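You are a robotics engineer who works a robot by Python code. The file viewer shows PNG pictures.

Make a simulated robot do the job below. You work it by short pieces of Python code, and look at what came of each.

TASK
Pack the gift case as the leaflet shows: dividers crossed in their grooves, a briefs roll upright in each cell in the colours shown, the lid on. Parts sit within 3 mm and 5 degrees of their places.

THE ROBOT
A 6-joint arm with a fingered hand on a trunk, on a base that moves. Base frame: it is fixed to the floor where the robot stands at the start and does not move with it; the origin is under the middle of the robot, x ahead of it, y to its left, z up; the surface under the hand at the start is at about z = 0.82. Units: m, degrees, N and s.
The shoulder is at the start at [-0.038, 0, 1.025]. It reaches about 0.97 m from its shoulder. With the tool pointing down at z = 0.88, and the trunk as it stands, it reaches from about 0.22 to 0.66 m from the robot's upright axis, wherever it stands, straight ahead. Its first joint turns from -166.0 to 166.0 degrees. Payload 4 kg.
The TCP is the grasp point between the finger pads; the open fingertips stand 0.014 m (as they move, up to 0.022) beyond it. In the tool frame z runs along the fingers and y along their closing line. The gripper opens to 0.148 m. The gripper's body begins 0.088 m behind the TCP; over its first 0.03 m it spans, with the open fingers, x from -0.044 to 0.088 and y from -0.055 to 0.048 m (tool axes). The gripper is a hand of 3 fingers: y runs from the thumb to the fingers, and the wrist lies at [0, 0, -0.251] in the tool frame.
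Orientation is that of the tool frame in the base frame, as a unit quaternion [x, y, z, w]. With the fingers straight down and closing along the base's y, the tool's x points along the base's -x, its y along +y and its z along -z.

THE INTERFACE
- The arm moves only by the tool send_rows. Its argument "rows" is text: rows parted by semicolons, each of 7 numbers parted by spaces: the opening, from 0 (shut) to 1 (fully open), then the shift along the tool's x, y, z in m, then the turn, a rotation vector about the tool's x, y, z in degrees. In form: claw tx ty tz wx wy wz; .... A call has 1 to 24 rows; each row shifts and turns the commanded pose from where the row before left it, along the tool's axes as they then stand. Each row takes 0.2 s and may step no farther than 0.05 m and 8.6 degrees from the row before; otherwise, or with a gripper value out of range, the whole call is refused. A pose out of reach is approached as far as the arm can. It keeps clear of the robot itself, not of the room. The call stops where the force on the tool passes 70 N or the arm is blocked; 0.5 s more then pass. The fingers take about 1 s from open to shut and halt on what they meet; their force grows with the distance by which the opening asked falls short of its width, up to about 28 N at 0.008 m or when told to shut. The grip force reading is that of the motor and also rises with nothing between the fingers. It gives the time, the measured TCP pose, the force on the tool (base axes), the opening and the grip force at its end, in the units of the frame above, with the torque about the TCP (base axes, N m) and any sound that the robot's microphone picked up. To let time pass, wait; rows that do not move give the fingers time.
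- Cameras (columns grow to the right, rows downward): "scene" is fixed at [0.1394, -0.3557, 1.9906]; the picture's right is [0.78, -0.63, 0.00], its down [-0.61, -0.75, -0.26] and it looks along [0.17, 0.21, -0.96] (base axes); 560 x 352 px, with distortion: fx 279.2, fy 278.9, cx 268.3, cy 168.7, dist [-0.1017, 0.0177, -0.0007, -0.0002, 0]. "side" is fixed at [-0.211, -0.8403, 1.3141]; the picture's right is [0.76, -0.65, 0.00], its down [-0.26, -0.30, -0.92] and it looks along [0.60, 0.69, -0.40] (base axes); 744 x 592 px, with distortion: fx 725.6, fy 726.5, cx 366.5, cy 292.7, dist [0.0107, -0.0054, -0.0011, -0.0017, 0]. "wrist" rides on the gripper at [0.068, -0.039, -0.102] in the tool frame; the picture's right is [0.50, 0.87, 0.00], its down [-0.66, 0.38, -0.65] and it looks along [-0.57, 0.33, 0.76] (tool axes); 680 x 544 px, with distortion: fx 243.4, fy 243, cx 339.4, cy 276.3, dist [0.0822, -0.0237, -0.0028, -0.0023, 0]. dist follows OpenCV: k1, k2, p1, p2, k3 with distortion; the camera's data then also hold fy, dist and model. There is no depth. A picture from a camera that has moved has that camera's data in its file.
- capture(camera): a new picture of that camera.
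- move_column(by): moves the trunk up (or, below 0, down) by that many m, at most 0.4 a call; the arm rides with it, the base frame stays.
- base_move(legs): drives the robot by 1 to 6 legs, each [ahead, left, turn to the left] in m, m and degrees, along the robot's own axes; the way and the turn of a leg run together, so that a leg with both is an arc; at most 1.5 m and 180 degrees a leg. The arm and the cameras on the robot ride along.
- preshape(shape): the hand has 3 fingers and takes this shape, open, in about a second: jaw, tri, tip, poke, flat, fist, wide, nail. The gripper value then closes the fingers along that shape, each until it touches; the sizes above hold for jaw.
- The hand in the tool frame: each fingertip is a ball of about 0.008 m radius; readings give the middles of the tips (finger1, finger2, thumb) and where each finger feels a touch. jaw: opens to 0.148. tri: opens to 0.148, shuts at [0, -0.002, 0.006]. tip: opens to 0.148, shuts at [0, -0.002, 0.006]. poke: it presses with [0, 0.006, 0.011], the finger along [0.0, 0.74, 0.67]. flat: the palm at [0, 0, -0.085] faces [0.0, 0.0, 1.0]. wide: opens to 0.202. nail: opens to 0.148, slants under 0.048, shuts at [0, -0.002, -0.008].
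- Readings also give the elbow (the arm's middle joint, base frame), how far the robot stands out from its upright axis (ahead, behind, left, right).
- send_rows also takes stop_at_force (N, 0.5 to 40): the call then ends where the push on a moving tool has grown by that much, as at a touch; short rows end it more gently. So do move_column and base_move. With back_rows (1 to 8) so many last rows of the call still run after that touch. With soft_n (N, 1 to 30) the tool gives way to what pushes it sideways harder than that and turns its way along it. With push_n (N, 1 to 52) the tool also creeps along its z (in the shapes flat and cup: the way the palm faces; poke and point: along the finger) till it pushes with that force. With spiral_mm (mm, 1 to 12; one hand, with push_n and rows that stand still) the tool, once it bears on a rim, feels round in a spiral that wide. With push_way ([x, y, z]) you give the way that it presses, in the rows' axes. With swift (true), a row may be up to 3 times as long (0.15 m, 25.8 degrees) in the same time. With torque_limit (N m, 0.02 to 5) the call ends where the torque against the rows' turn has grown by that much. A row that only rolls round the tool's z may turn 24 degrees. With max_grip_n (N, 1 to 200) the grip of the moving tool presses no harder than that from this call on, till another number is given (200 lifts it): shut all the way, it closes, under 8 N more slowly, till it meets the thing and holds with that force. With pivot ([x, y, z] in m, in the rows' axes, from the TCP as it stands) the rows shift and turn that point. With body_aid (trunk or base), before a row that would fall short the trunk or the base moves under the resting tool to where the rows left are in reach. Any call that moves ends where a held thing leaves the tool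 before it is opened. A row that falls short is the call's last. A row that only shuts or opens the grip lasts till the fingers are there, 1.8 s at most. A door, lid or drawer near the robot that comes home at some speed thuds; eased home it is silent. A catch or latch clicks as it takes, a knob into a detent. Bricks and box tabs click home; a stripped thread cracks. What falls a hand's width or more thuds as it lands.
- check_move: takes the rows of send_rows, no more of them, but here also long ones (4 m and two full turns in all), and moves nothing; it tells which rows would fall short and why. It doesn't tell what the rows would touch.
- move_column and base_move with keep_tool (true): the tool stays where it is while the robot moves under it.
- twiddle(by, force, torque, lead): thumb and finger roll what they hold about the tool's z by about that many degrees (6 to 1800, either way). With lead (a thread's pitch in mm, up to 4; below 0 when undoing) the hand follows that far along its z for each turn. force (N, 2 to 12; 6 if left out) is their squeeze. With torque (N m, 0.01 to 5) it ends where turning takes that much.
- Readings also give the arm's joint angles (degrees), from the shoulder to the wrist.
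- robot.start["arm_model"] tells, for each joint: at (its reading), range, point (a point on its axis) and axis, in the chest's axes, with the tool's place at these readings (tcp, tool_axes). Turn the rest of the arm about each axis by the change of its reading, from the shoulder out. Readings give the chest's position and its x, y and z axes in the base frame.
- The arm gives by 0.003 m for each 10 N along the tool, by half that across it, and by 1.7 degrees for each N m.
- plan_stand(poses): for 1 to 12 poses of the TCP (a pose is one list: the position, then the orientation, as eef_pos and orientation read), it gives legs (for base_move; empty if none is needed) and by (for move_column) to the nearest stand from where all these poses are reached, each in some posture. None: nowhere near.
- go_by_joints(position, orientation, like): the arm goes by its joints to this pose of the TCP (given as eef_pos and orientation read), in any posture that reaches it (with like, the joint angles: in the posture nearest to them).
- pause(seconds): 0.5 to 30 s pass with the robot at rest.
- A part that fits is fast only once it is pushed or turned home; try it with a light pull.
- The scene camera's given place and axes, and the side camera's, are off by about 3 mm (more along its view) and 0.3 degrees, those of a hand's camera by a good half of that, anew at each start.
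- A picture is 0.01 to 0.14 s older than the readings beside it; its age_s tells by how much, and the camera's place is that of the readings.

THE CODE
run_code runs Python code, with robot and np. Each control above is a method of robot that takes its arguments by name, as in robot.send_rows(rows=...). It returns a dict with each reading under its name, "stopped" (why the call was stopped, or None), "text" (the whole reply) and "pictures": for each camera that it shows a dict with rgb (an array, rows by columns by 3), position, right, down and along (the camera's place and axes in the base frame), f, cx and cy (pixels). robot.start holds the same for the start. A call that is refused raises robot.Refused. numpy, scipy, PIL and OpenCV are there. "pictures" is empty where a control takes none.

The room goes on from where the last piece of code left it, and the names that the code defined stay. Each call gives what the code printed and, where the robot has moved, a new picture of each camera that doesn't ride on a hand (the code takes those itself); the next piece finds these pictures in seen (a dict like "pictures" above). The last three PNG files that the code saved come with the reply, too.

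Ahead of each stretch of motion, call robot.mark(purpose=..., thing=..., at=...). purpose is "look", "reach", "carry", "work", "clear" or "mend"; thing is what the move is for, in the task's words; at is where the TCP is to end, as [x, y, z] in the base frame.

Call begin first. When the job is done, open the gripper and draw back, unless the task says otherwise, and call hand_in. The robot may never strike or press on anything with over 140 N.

Request:
begin()

```text
The code runs in /workdir/runs/start0.
clock: 0.0
eef_pos: [0.3949, 0.0964, 1.1227]
orientation: [0.001, 1.0, 0.0, 0.0]
contact_force: [0.8, 0.4, -0.3]
torque: [-0.02, -0.04, 0.02]
width: 0.1478
finger_force: 0.0
shape: jaw
fingertips: [[0.0699, 0.0413, 0.006], [-0.0705, 0.041, 0.0058], [-0.0003, -0.0818, 0.0063]]
joint angles: [-15.1, -1.3, 0.0, 89.5, -2.8, 81.4, -74.8]
elbow: [0.0576, 0.0093, 1.3862]
trunk travel left (down, up): [-0.175, 0.142]
robot x, y, heading: [-0.0005, 0.0031, 0.1]
stands out: [0.478, 0.313, 0.352, 0.26]
chest position: [-0.0679, -0.0002, 1.0299]
chest axes: [[0.9823, 0.0, -0.1875], [0.0, 1.0, 0.0], [0.1875, 0.0, 0.9823]]
at 0 s; pictures: scene, side
```

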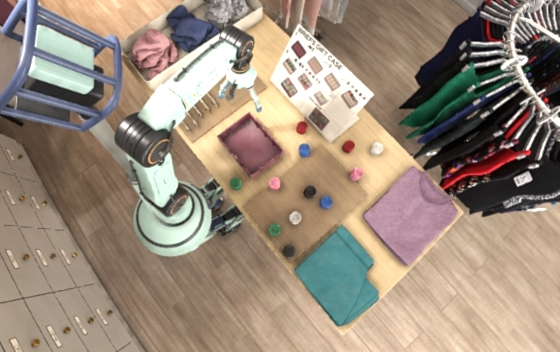

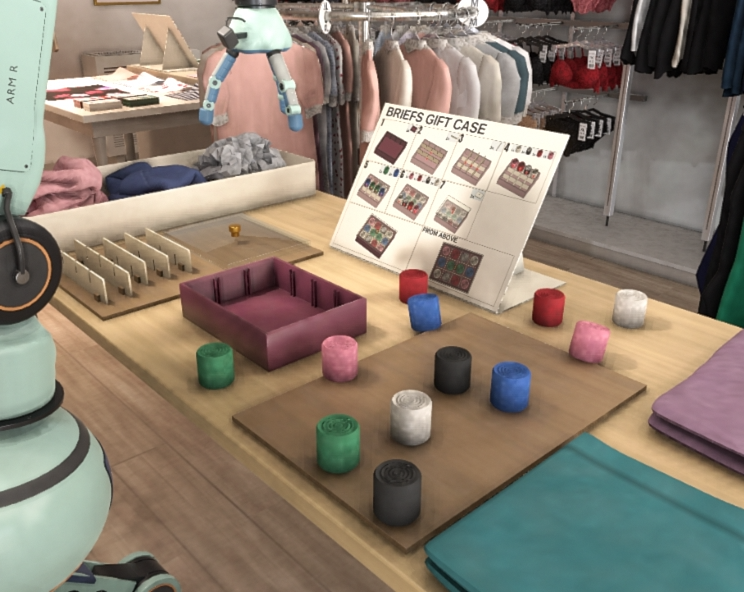

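```python
from PIL import Image
import cv2, os
print(os.getcwd())
print({k:v for k,v in robot.start.items() if k not in('pictures','text')})
P={}
for c in ['scene','side','wrist']:
    r=robot.capture(camera=c)
    P[c]=r['pictures'][c]
    print(c,{k:v for k,v in P[c].items() if k!='rgb'})
def save(rgb,name,box=None,s=1):
    im=Image.fromarray(np.asarray(rgb).astype(np.uint8))
    if box: im=im.crop(box)
    if s!=1: im=im.resize((int(im.width*s),int(im.height*s)),Image.LANCZOS)
    im.save(name)
save(P['wrist']['rgb'],'w0.png',s=2)
save(P['side']['rgb'],'leaf.png',(320,90,580,320),5)
save(P['side']['rgb'],'rack.png',(50,200,380,380),4)
```

```text
/workdir/runs/start0
{'stopped': None, 'clock': 0.0, 'eef_pos': [0.3949, 0.0964, 1.1227], 'orientation': [0.001, 1.0, 0.0, 0.0], 'contact_force': [0.8, 0.4, -0.3], 'torque': [-0.02, -0.04, 0.02], 'width': 0.1478, 'finger_force': 0.0, 'shape': 'jaw', 'fingertips': [[0.0699, 0.0413, 0.006], [-0.0705, 0.041, 0.0058], [-0.0003, -0.0818, 0.0063]], 'joint angles': [-15.1, -1.3, 0.0, 89.5, -2.8, 81.4, -74.8], 'elbow': [0.0576, 0.0093, 1.3862], 'trunk travel left (down, up)': [-0.175, 0.142], 'robot x, y, heading': [-0.0005, 0.0031, 0.1], 'stands out': [0.478, 0.313, 0.352, 0.26], 'chest position': [-0.0679, -0.0002, 1.0299], 'chest axes': [[0.9823, 0.0, -0.1875], [0.0, 1.0, 0.0], [0.1875, 0.0, 0.9823]], 'arm_model': {'at': [-15.08, -1.33, 0.0, 89.46, -2.83, 81.43, -74.75], 'range': [[-164.0, 164.0], [-84.0, 118.0], [0.0, 0.0], [2.0, 147.0], [-164.0, 164.0], [-115.0, 115.0], [-172.0, 172.0]], 'point': [[0.03, 0.0, -0.1675], [0.03, 0.0, 0.0], [0.0275, -0.0007, 0.1123], [0.0583, 0.0076, 0.3752], [0.1638, 0.0361, 0.4168], [0.3906, 0.0972, 0.4245], [0.4037, 0.0972, 0.3557]], 'axis': [[0.0, 0.0, -1.0], [-0.2602, 0.9656, 0.0], [0.0, 0.0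, 0.0], [-0.2602, 0.9656, 0.0], [0.965, 0.2601, 0.0327], [-0.2583, 0.9648, -0.0493], [0.1877, 0.0001, -0.9822]], 'slides': [False, False, False, False, False, False, False], 'tcp': [0.4376, 0.0972, 0.1783], 'tool_axes': [[-0.9822, 0.0, -0.1877], [0.0, 1.0, 0.0001], [0.1877, 0.0001, -0.9822]]}}
scene {'position': array([ 0.1394, -0.3557,  1.9906]), 'right': array([ 0.7784, -0.6278,  0.    ]), 'down': array([-0.6055, -0.7507, -0.2641]), 'along': array([ 0.1658,  0.2056, -0.9645]), 'f': 279.2, 'cx': 268.3, 'cy': 168.7, 'fy': 278.9, 'dist': array([-0.1017,  0.0177, -0.0007, -0.0002,  0.    ]), 'model': 'radial', 'age_s': 0.033}
side {'position': array([-0.211 , -0.8403,  1.3141]), 'right': array([ 0.7565, -0.654 ,  0.    ]), 'down': array([-0.2626, -0.3038, -0.9159]), 'along': array([ 0.5989,  0.6929, -0.4015]), 'f': 725.6, 'cx': 366.5, 'cy': 292.7, 'fy': 726.5, 'dist': array([ 0.0107, -0.0054, -0.0011, -0.0017,  0.    ]), 'model': 'radial', 'age_s': 0.042}
wrist {'position': array([0.3284, 0.0577, 1.2275]), 'right': array([-0.4995,  0.8663, -0.    ]), 'down': array([0.6557, 0.3781, 0.6535]), 'along': array([ 0.5661,  0.3264, -0.7569]), 'f': 243.4, 'cx': 339.4, 'cy': 276.3, 'fy': 243.0, 'dist': array([ 0.0822, -0.0237, -0.0028, -0.0023,  0.    ]), 'model': 'radial', 'age_s': 0.032}
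at 0 s; pictures: w0.png, leaf.png, rack.png
```

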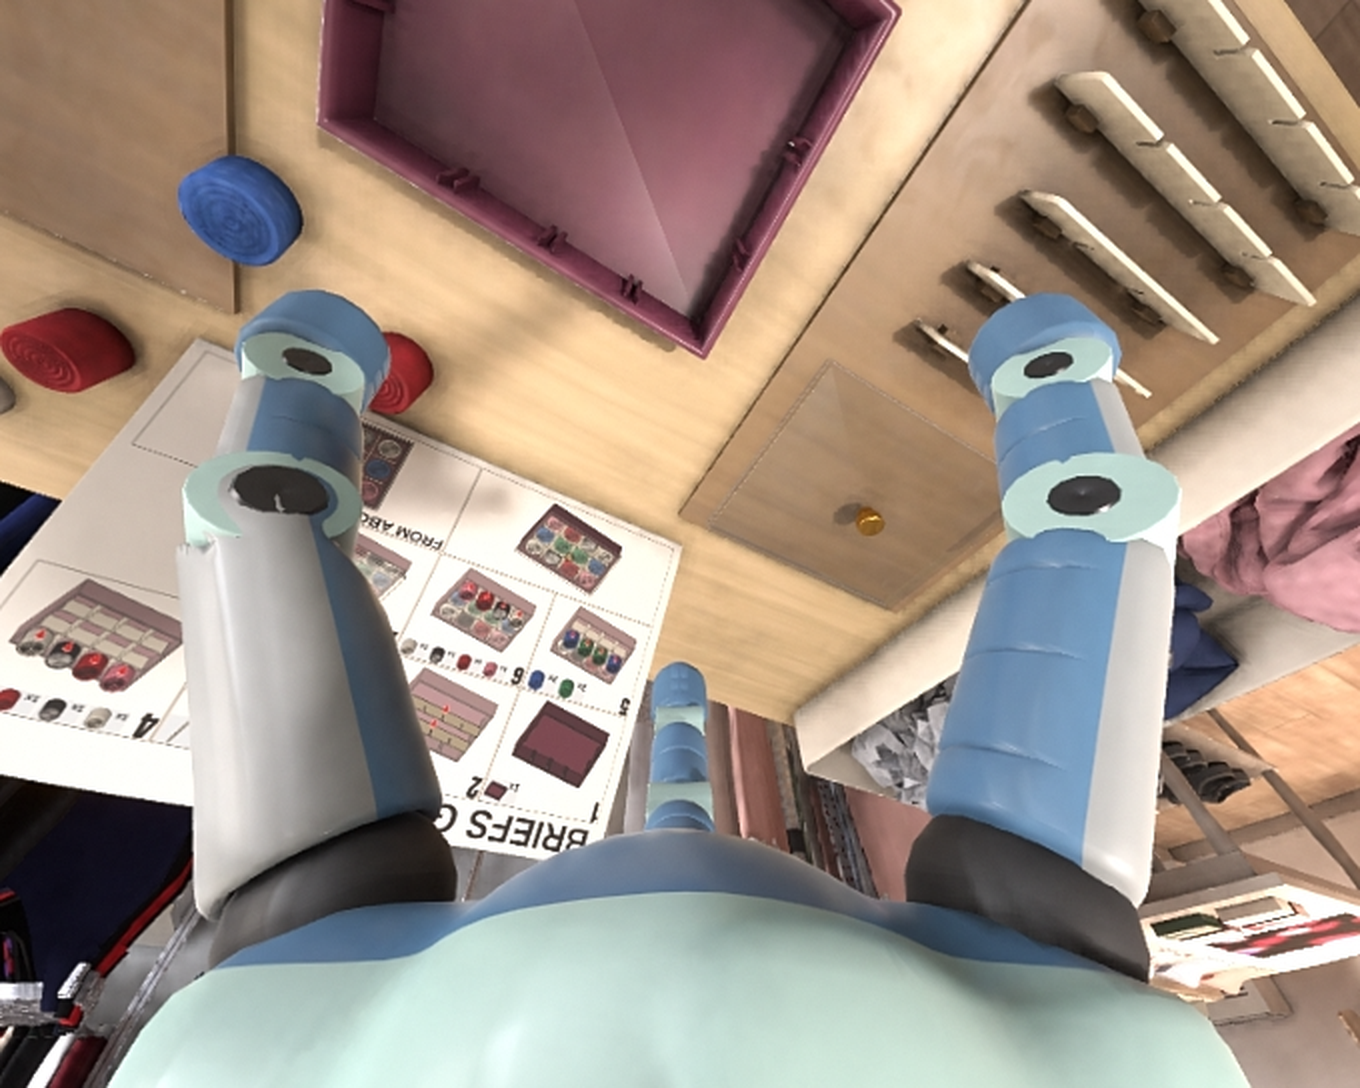

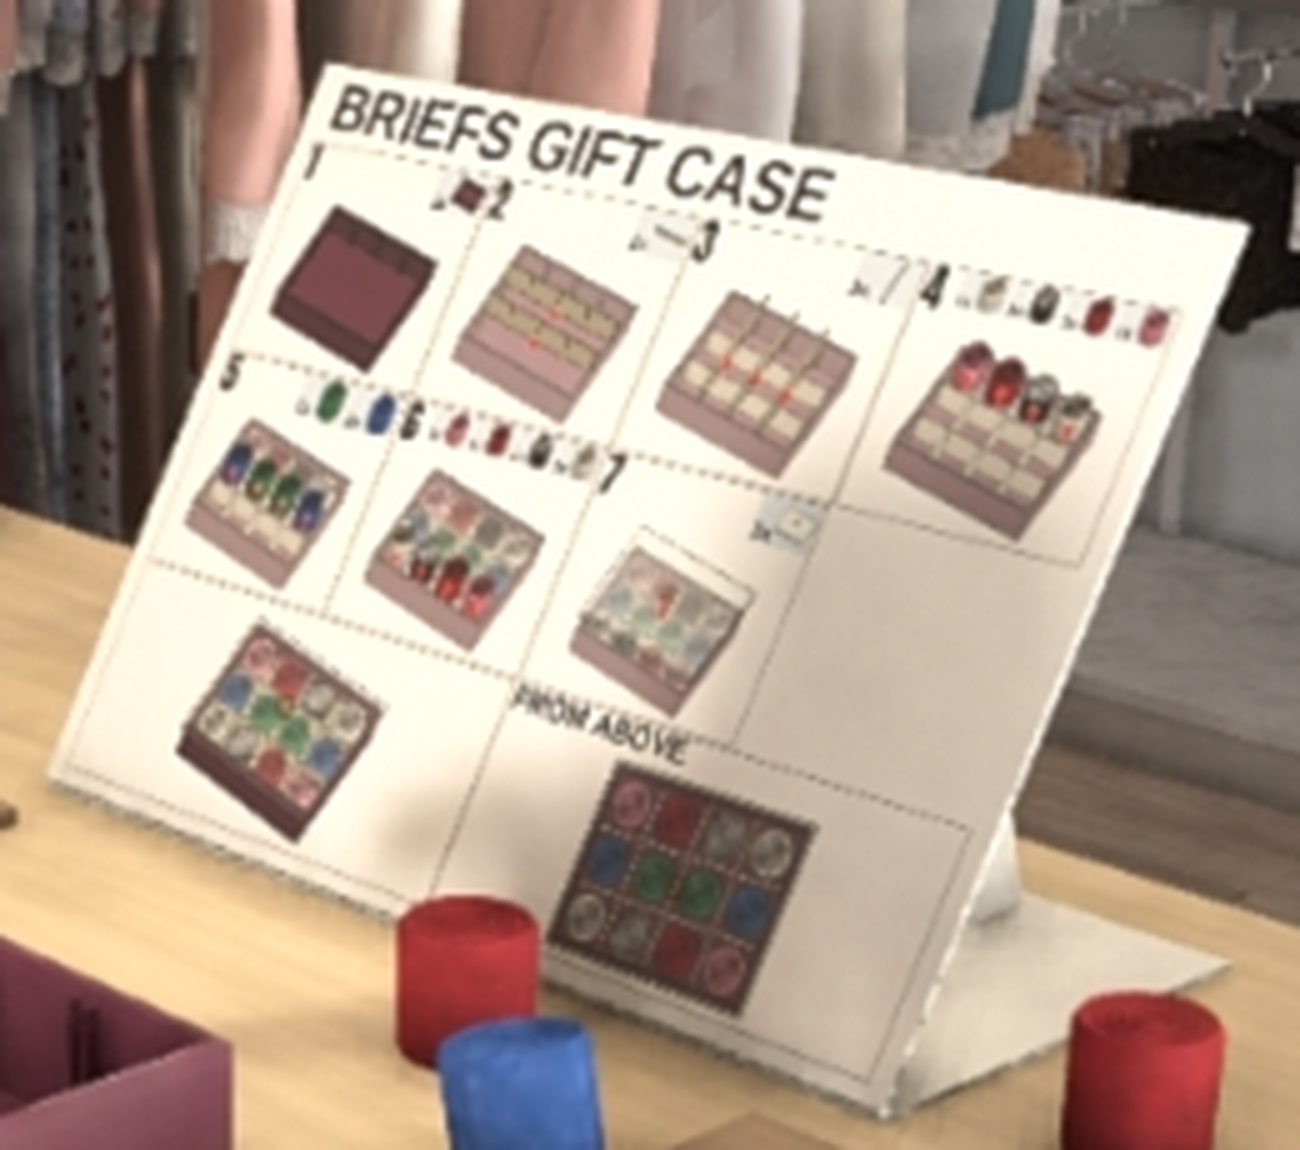

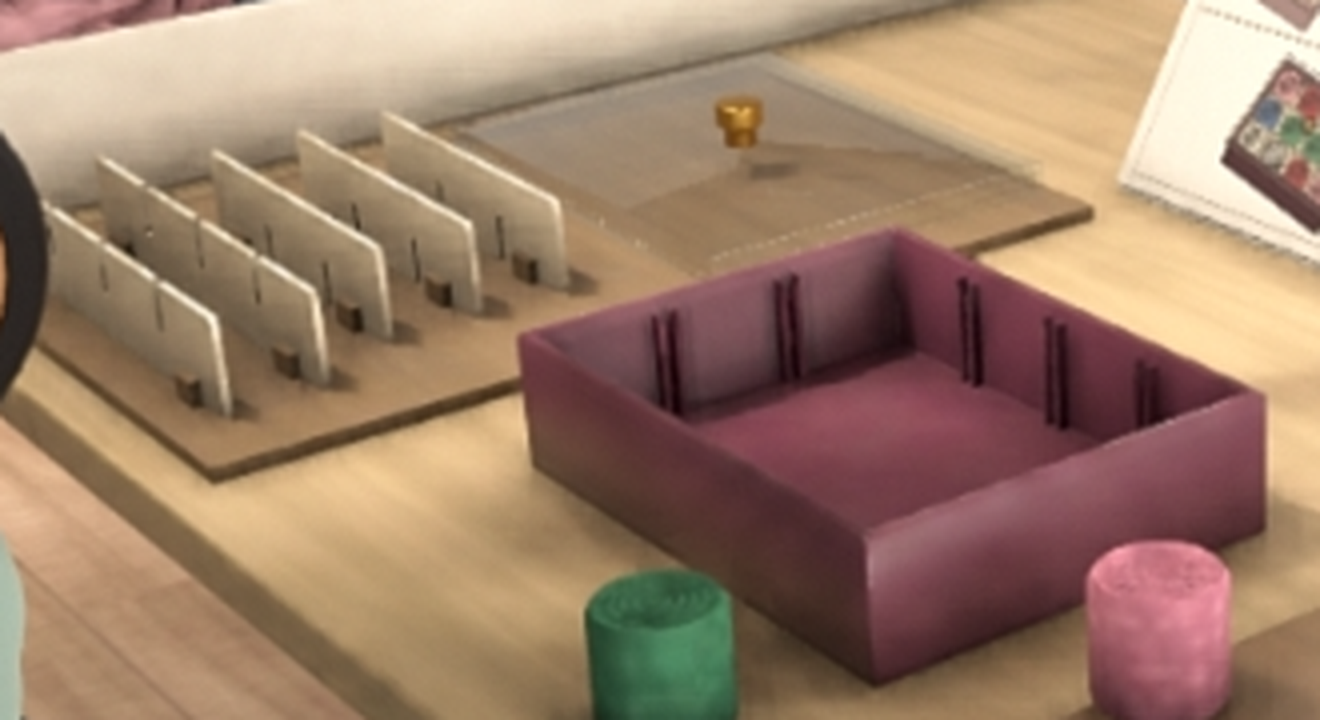

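```python
from scipy.spatial.transform import Rotation as Rot
from scipy.optimize import least_squares
np.set_printoptions(precision=4,suppress=True,linewidth=160)
def camRK(c):
    R=np.array([c['right'],c['down'],c['along']],float)
    u,s,vt=np.linalg.svd(R); R=u@vt
    K=np.array([[c['f'],0,c['cx']],[0,c.get('fy',c['f']),c['cy']],[0,0,1.]])
    return R,K,np.array(c['dist'],float),np.array(c['position'],float)
def proj(c,X):
    R,K,d,p=camRK(c); X=np.asarray(X,float); sh=X.shape[:-1]
    Y=(X.reshape(-1,3)-p)@R.T
    x=Y[:,0]/Y[:,2]; y=Y[:,1]/Y[:,2]; r2=x*x+y*y
    k=1+d[0]*r2+d[1]*r2**2+d[4]*r2**3
    xd=x*k+2*d[2]*x*y+d[3]*(r2+2*x*x); yd=y*k+d[2]*(r2+2*y*y)+2*d[3]*x*y
    return np.stack([K[0,0]*xd+K[0,2],K[1,1]*yd+K[1,2]],-1).reshape(sh+(2,))
def ray(c,uv):
    R,K,d,p=camRK(c)
    uv=np.asarray(uv,float).reshape(-1,1,2)
    n=cv2.undistortPointsIter(uv,K,d,None,None,(cv2.TERM_CRITERIA_COUNT|cv2.TERM_CRITERIA_EPS,100,1e-10)).reshape(-1,2)
    v=np.c_[n,np.ones(len(n))]@R
    return p,v/np.linalg.norm(v,axis=1)[:,None]
def onz(c,uv,z):
    p,v=ray(c,uv); t=(z-p[2])/v[:,2]
    return np.squeeze(p+v*t[:,None])
def tri(obs):
    A=np.zeros((3,3));b=np.zeros(3)
    for c,uv in obs:
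        p,v=ray(c,uv);v=v[0];M=np.eye(3)-np.outer(v,v);A+=M;b+=M@p
    X=np.linalg.solve(A,b)
    return X,[np.round(proj(c,X)-np.array(uv),1) for c,uv in obs]
def zoom(c,name,box,s,pts=None,lines=None,grid=10,gain=1.0,gamma=1.0):
    # enlarged crop with pixel-coordinate ticks (pixel centres are integers)
    x0,y0,x1,y1=box
    a=np.asarray(c['rgb'])
    M=np.array([[1/s,0,x0],[0,1/s,y0]],float)
    o=cv2.warpAffine(a,M,(int((x1-x0)*s),int((y1-y0)*s)),flags=cv2.INTER_CUBIC|cv2.WARP_INVERSE_MAP)
    o=np.ascontiguousarray(np.clip(255*(o/255.*gain)**gamma,0,255).astype(np.uint8))
    f=lambda p:(int(round((p[0]-x0)*s*16)),int(round((p[1]-y0)*s*16)))
    if grid:
        for x in range((int(x0)//grid+1)*grid,int(x1),grid):
            X=int((x-x0)*s);cv2.line(o,(X,0),(X,8),(0,255,255),1);cv2.putText(o,str(x),(X-12,20),0,0.38,(0,255,255),1)
        for y in range((int(y0)//grid+1)*grid,int(y1),grid):
            Y=int((y-y0)*s);cv2.line(o,(0,Y),(8,Y),(0,255,255),1);cv2.putText(o,str(y),(10,Y+4),0,0.38,(0,255,255),1)
    if lines is not None:
        for L in lines:
            L=np.asarray(L,float)
            for a_,b_ in zip(L[:-1],L[1:]):
                q=proj(c,np.linspace(a_,b_,8))
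                for i in range(7):
                    if np.abs(q[i:i+2]).max()<3000: cv2.line(o,f(q[i]),f(q[i+1]),(0,255,0),1,cv2.LINE_AA,4)
    if pts is not None:
        for p in proj(c,np.asarray(pts,float).reshape(-1,3)):
            if np.abs(p).max()<3000: cv2.circle(o,f(p),40,(255,255,0),-1,cv2.LINE_AA,4)
    if name: Image.fromarray(o).save(name)
    return o
def ortho(c,name,xr,yr,z,res=0.0005,lines=None,tick=0.02,gain=1,gamma=1):
    # top view: up = +x, left = +y
    xs=np.arange(xr[1],xr[0],-res);ys=np.arange(yr[1],yr[0],-res)
    X,Y=np.meshgrid(xs,ys,indexing='ij')
    uv=proj(c,np.stack([X,Y,np.full_like(X,z)],-1)).astype(np.float32)
    o=cv2.remap(np.asarray(c['rgb']),uv[...,0],uv[...,1],cv2.INTER_CUBIC)
    o=np.ascontiguousarray(np.clip(255*(o/255.*gain)**gamma,0,255).astype(np.uint8))
    if tick:
        for x in np.arange(np.ceil(xr[0]/tick)*tick,xr[1],tick):
            r=int(round((xr[1]-x)/res));cv2.line(o,(0,r),(10,r),(0,255,255),1);cv2.putText(o,'%.2f'%x,(12,r+4),0,0.38,(0,255,255),1)
        for y in np.arange(np.ceil(yr[0]/tick)*tick,yr[1],tick):
            r=int(round((yr[1]-y)/res));cv2.line(o,(r,0),(r,10),(0,255,255),1);cv2.putText(o,'%.2f'%y,(r-14,22),0,0.38,(0,255,255),1)
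    if lines is not None:
        for L in lines:
            q=np.array([[(yr[1]-p[1])/res*16,(xr[1]-p[0])/res*16] for p in L]).round().astype(np.int32)
            cv2.polylines(o,[q],False,(0,255,0),1,cv2.LINE_AA,4)
    if name: Image.fromarray(o).save(name)
    return o
S0,D0,W0=P['scene'],P['side'],P['wrist']
zoom(D0,'a.png',(170,245,380,380),7)
zoom(S0,'b.png',(165,70,305,195),9)
zoom(W0,'c.png',(150,0,470,190),4.5)
```

```text
at 0 s; pictures: a.png, b.png, c.png
```

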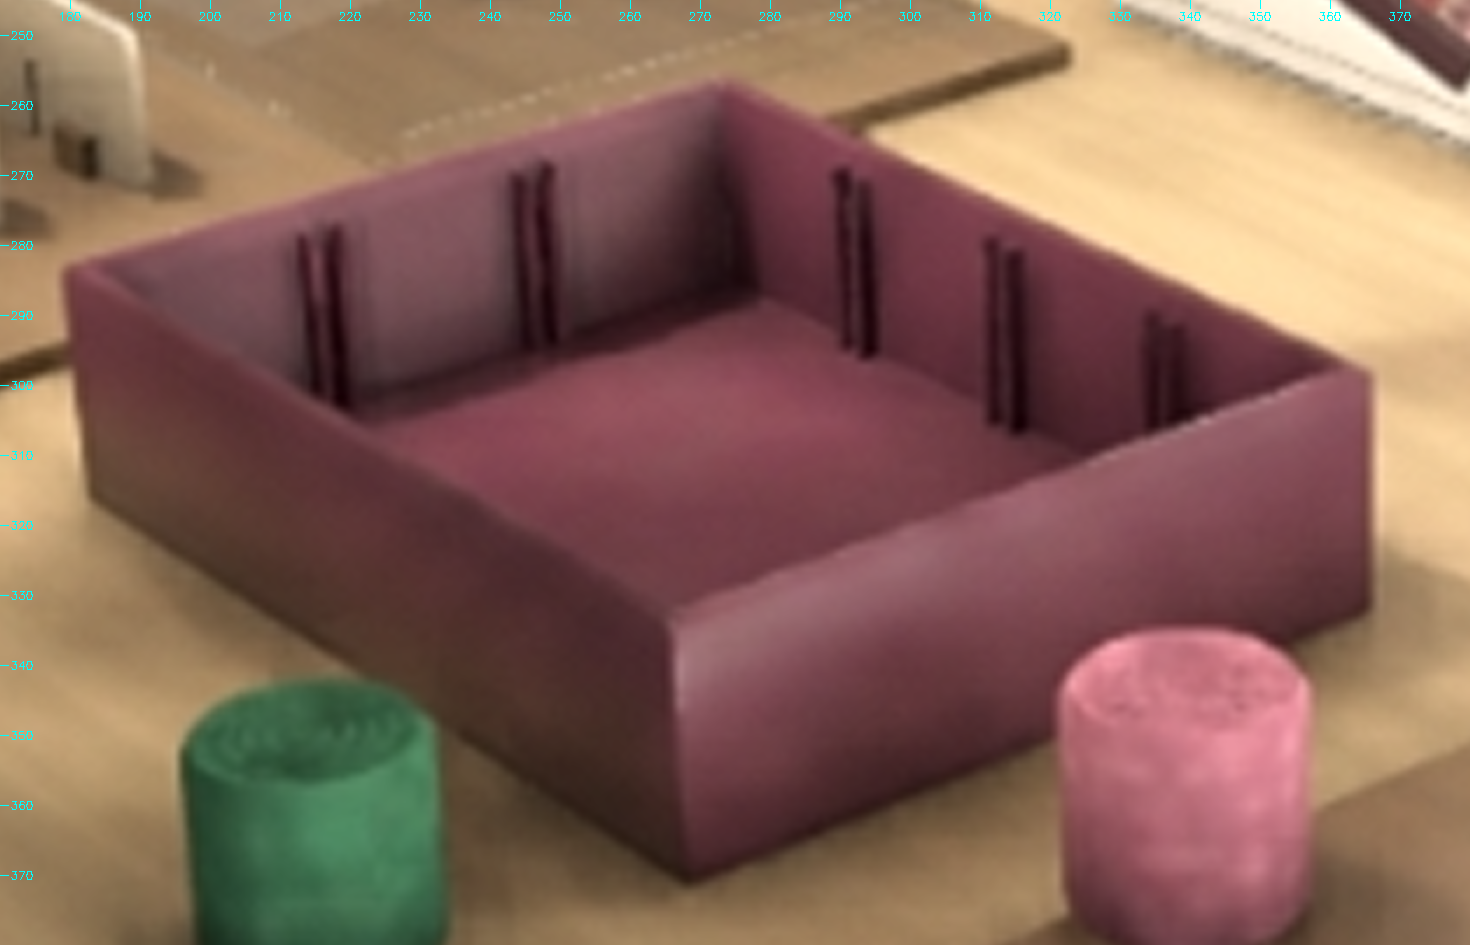

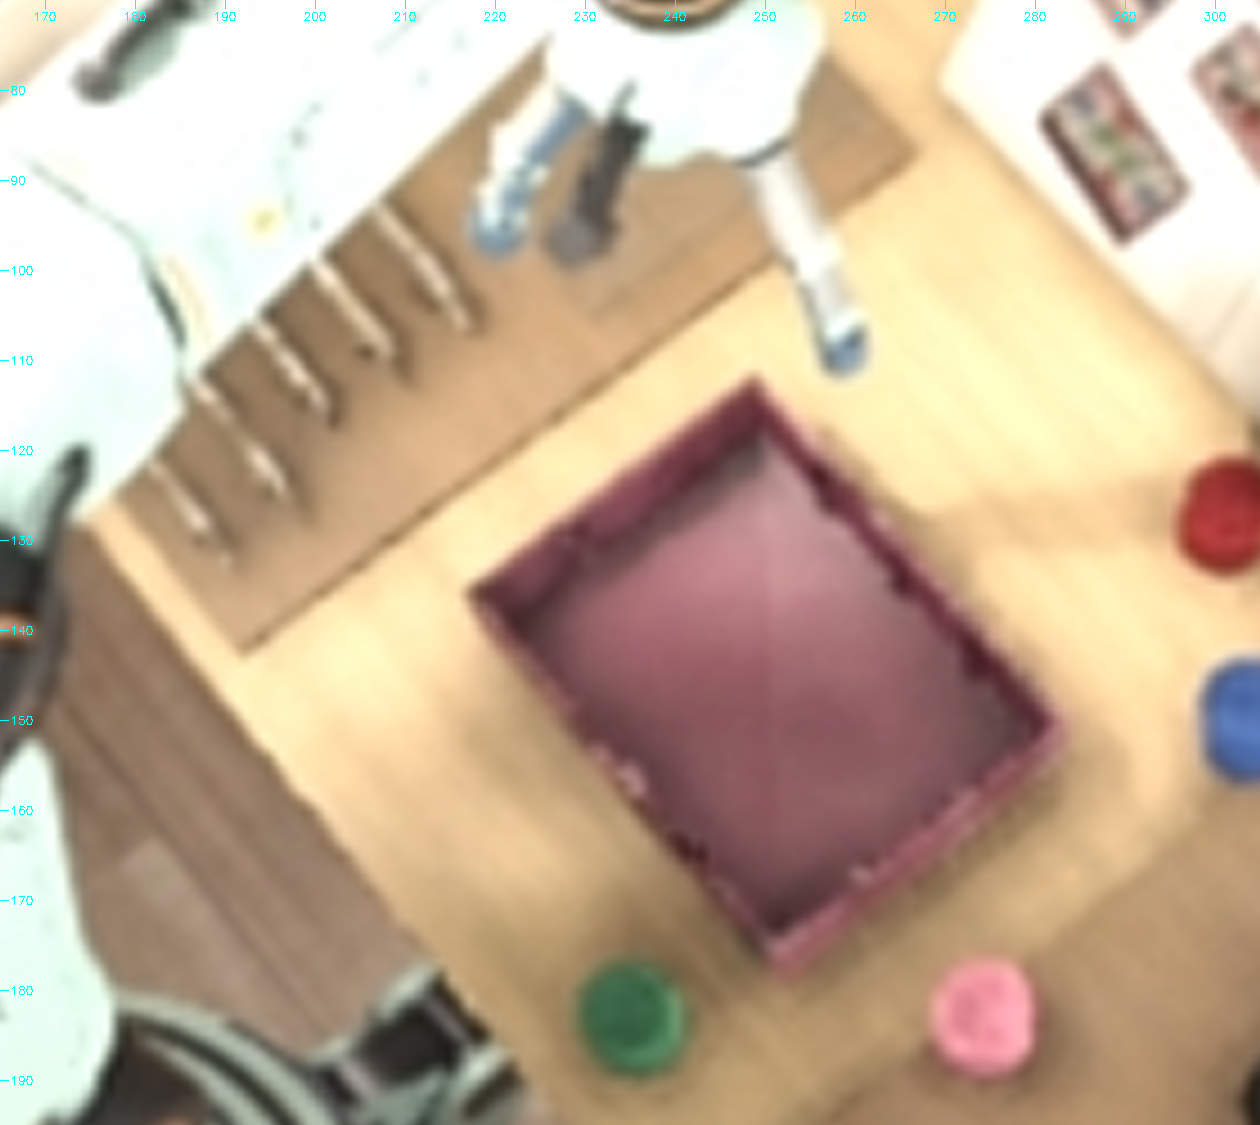

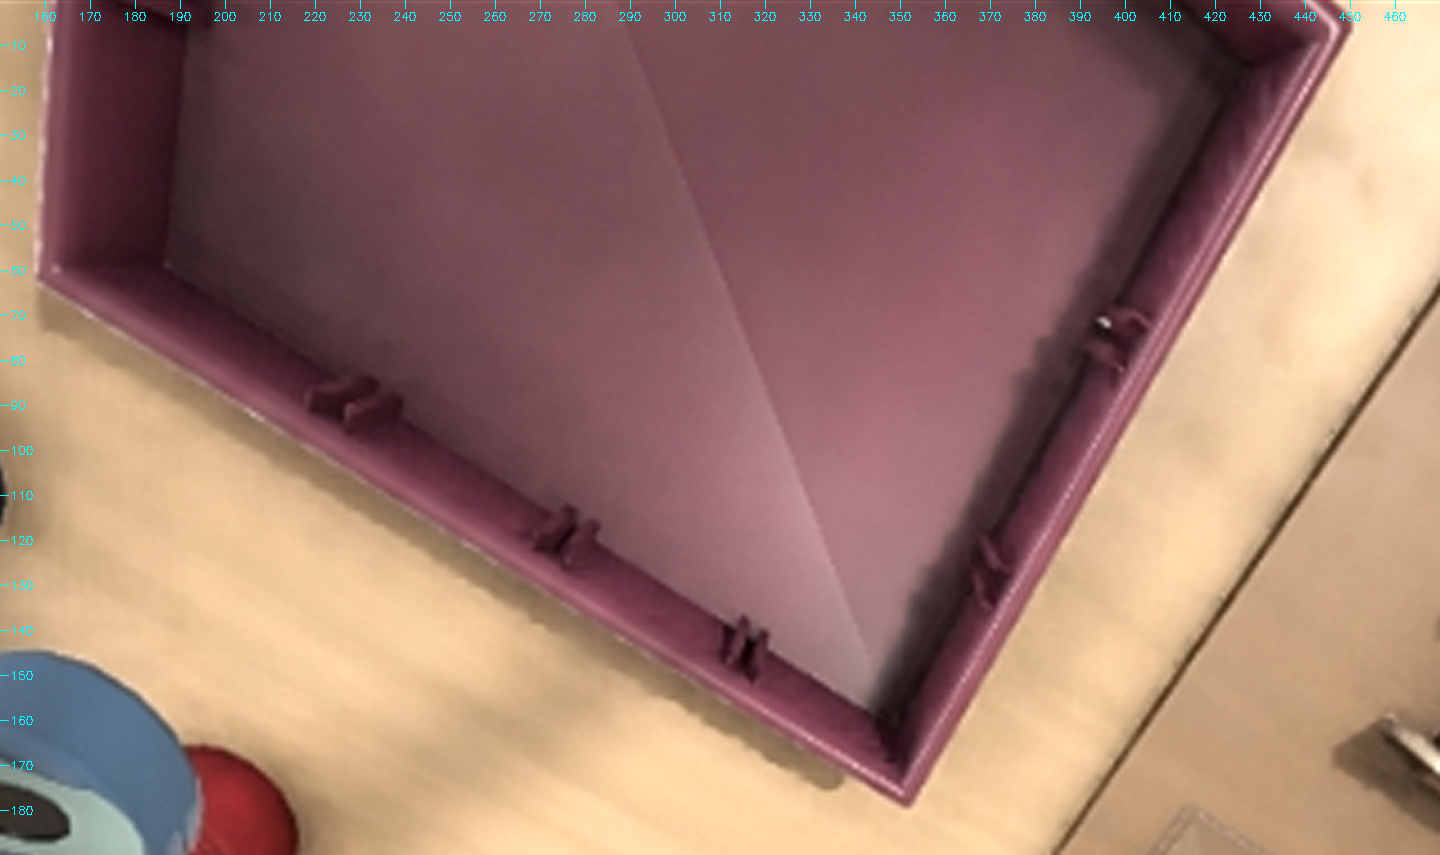

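```python
co={'nl':[(D0,(179.3,283.3)),(S0,(217,136)),(W0,(450.7,6))],
'fl':[(D0,(274,256)),(S0,(249,111.5)),(W0,(351.5,179.3))],
'fr':[(D0,(366,298)),(S0,(283.3,150.5)),(W0,(158.3,62))],
'nr':[(D0,(266.3,334)),(S0,(252,178.5))]}
for k,o in co.items(): print(k,*tri(o))
for uv in [(182.7,316),(268.5,371.3),(366,331.7)]: print(onz(D0,uv,0.82))
zoom(D0,'a.png',(55,215,215,325),9)
zoom(W0,'b.png',(430,0,680,220),6)
ortho(S0,'c.png',(0.15,0.85),(-0.55,0.5),0.82,res=0.0008,tick=0.05);
```

```text
nl [0.2489 0.1335 0.8757] [array([ 0.7, -0.4]), array([-0.3,  0.3]), array([-0.5,  1.9])]
fl [0.4272 0.1366 0.8759] [array([ 0.8, -0.4]), array([-0. ,  0.6]), array([1.3, 1.2])]
fr [ 0.4294 -0.0983  0.8774] [array([-0., -1.]), array([0.2, 0.4]), array([2.2, 1. ])]
nr [ 0.2504 -0.1081  0.8796] [array([ 1.8, -0.1]), array([-0.6,  0.1])]
[0.2468 0.1326 0.82  ]
[ 0.2514 -0.1017  0.82  ]
[ 0.4296 -0.0981  0.82  ]
at 0 s; pictures: a.png, b.png, c.png
```

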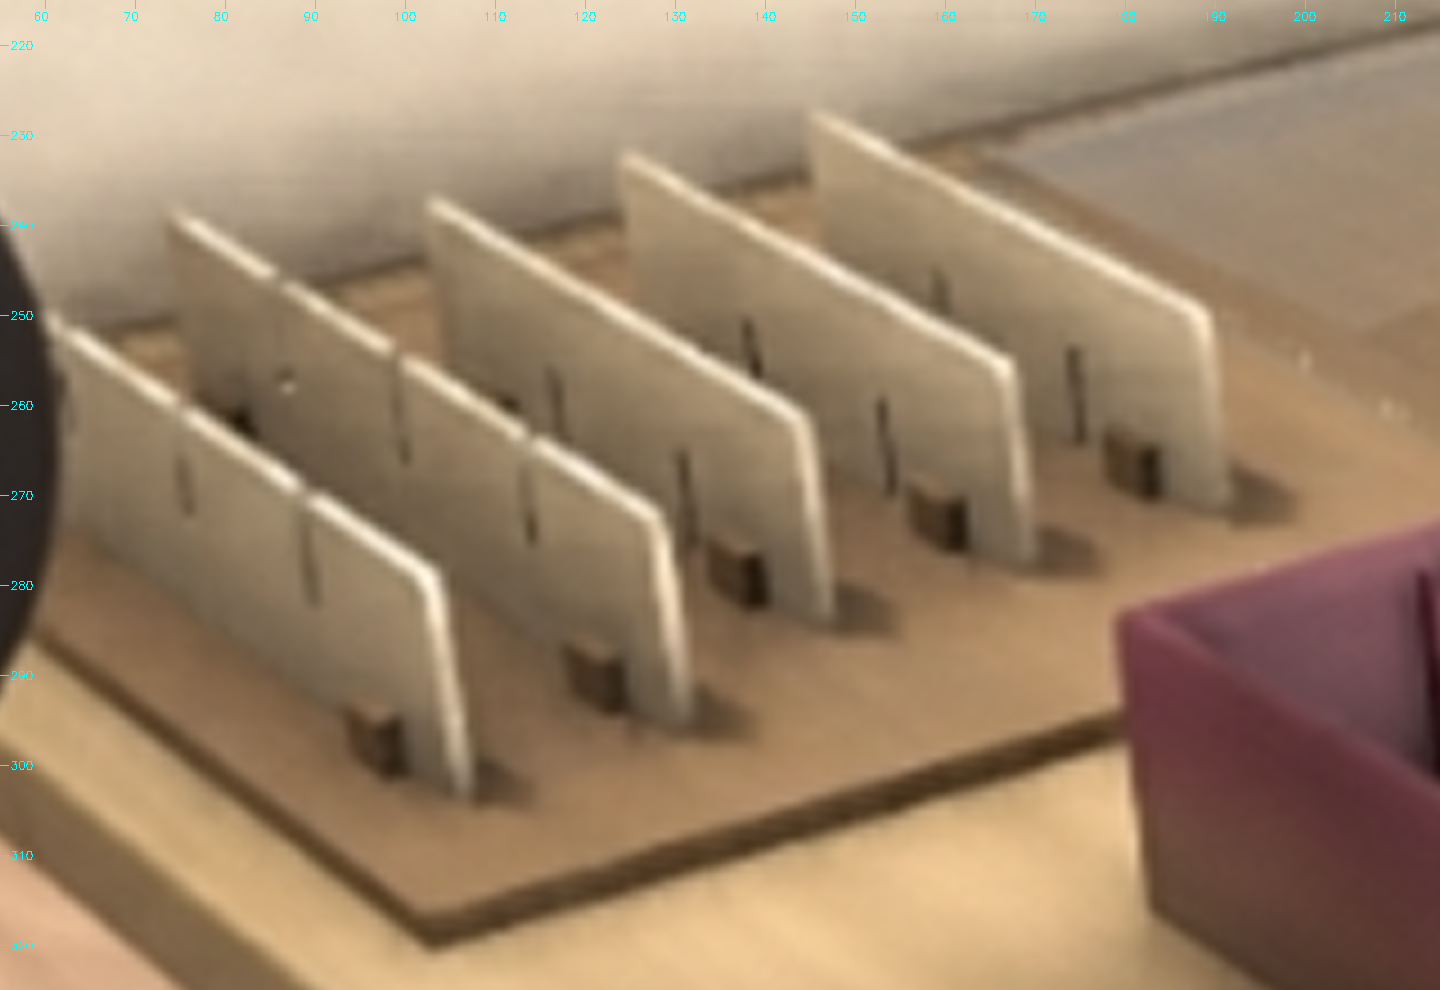

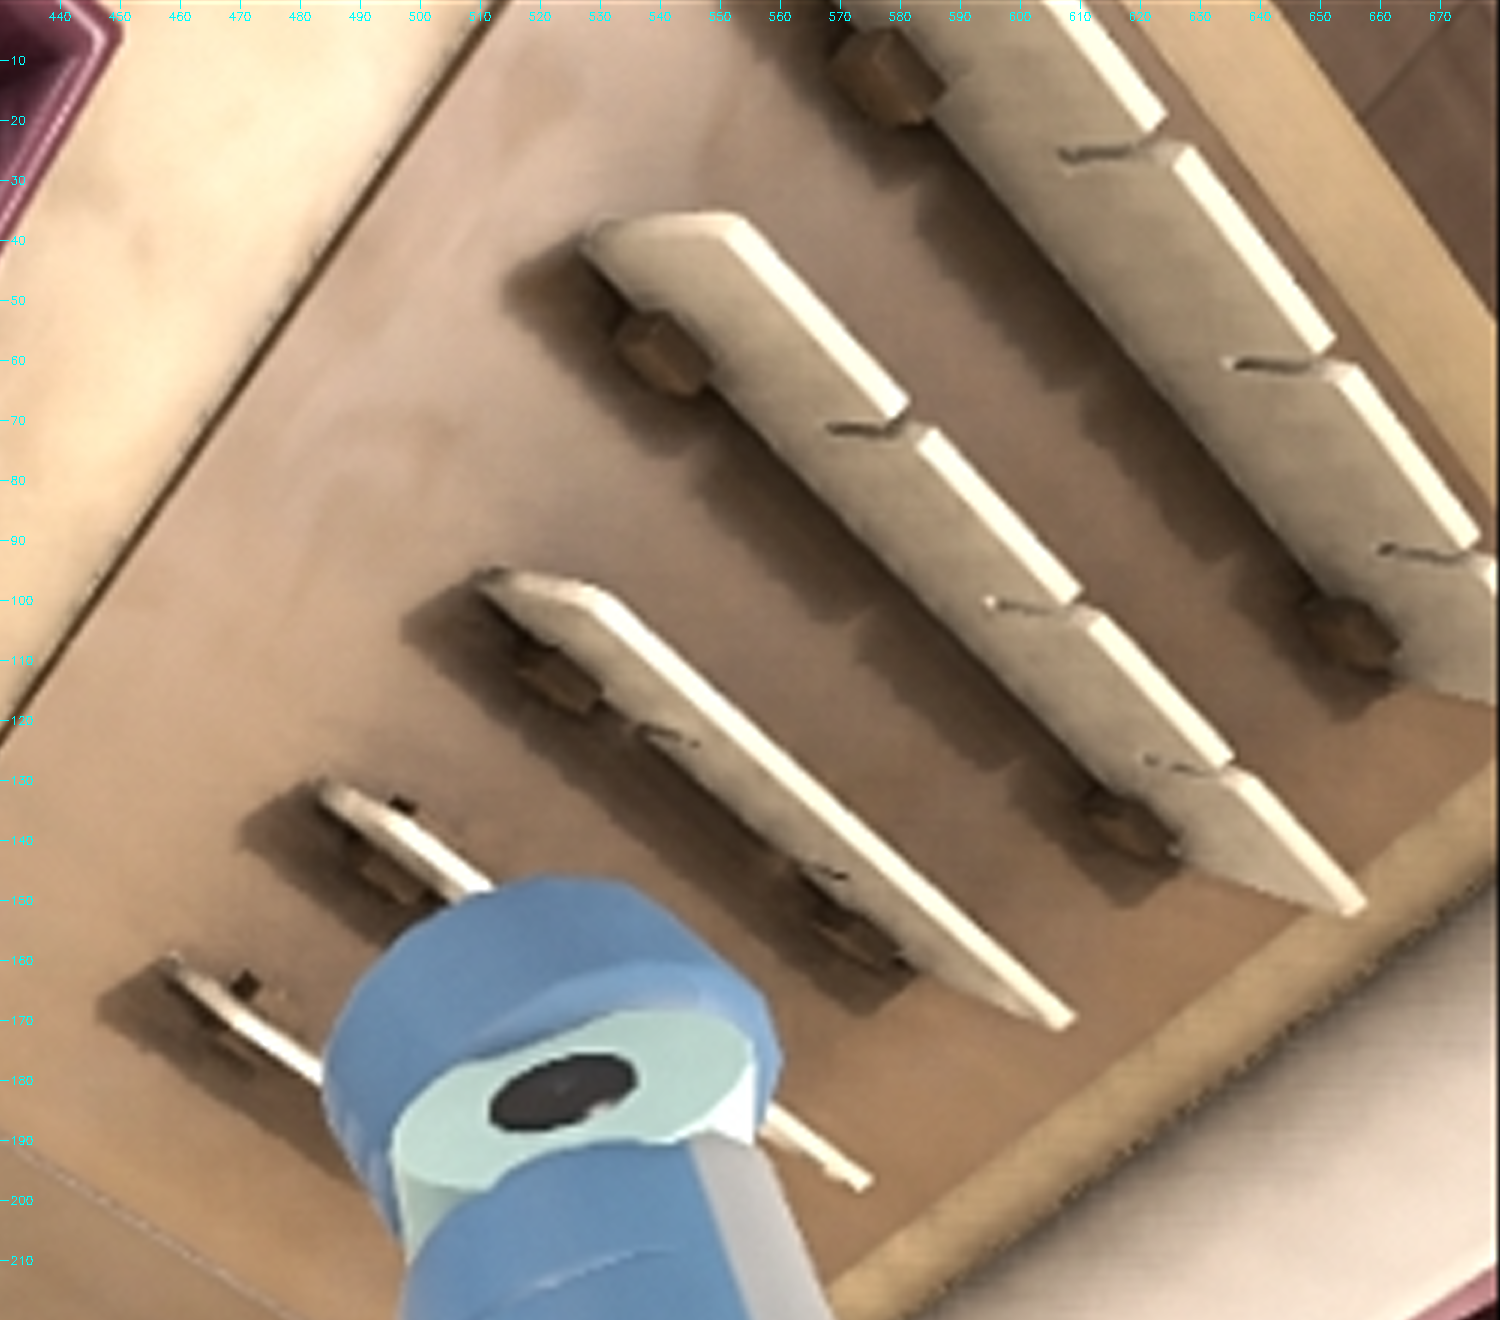

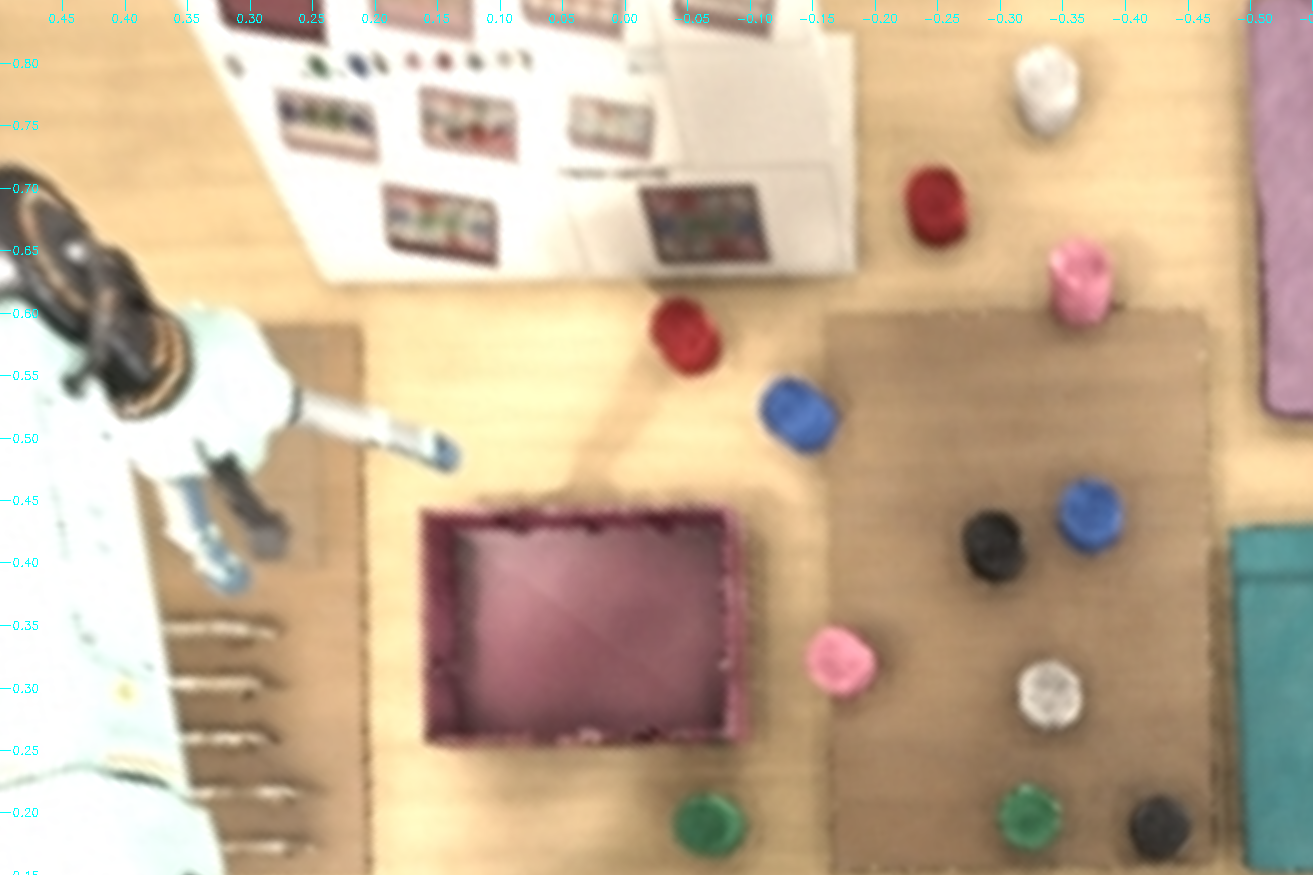

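```python
ob={'2far':((74,238.5),(656,151)),'2near':((128.3,272),(552,37)),'2s3':((86,246.3),(635.5,127.5)),'2s2':((99.3,254.3),(611,101)),'2s1':((114,263.3),(583,70)),'2b':((131,295.5),(529,38.5)),
'3far':((103,237.3),(607.5,170.5)),'3near':((144,261),(529.5,98.5)),'3b':((146.8,283.8),(511,95.5)),'5far':((145.5,227.5),(574,197.5)),'5near':((189,249.5),(470,169)),
'1s1':((89,269.5),(625,22)),'1s2':((75,259.8),(653,59.5))}
for k,(a,b) in ob.items(): print(k,*tri([(D0,a),(W0,b)]))
zoom(D0,'a.png',(150,205,330,275),8)
zoom(W0,'b.png',(330,170,530,320),7)
zoom(D0,'c.png',(180,260,680,540),3,grid=20);
```

```text
2far [0.2082 0.4613 0.8696] [array([0.3, 0.2]), array([ 0.8, -0.1])]
2near [0.2119 0.239  0.8713] [array([0., 0.]), array([ 0.1, -0. ])]
2s3 [0.2086 0.4069 0.8697] [array([0.1, 0.1]), array([ 0.3, -0.1])]
2s2 [0.2098 0.3506 0.8704] [array([0.1, 0.1]), array([ 0.3, -0.1])]
2s1 [0.2108 0.2932 0.8708] [array([-0.2, -0.1]), array([-0.3,  0.1])]
2b [0.2113 0.239  0.8297] [array([0.3, 0.1]), array([ 0.6, -0.3])]
3far [0.2511 0.4341 0.8694] [array([0.3, 0.2]), array([ 0.7, -0.1])]
3near [0.2528 0.2668 0.8716] [array([0.4, 0.2]), array([ 0.9, -0.3])]
3b [0.253  0.2681 0.8295] [array([0.5, 0.2]), array([ 0.8, -0.3])]
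5far [0.3055 0.3943 0.894 ] [array([-6.4, -3.7]), array([-13.3,   1. ])]
5near [0.3373 0.2698 0.8712] [array([0.1, 0. ]), array([ 0.2, -0.1])]
1s1 [0.1685 0.2917 0.8709] [array([0.1, 0. ]), array([ 0.2, -0.1])]
1s2 [0.1677 0.3495 0.871 ] [array([0.2, 0.1]), array([ 0.5, -0.1])]
at 0 s; pictures: a.png, b.png, c.png
```

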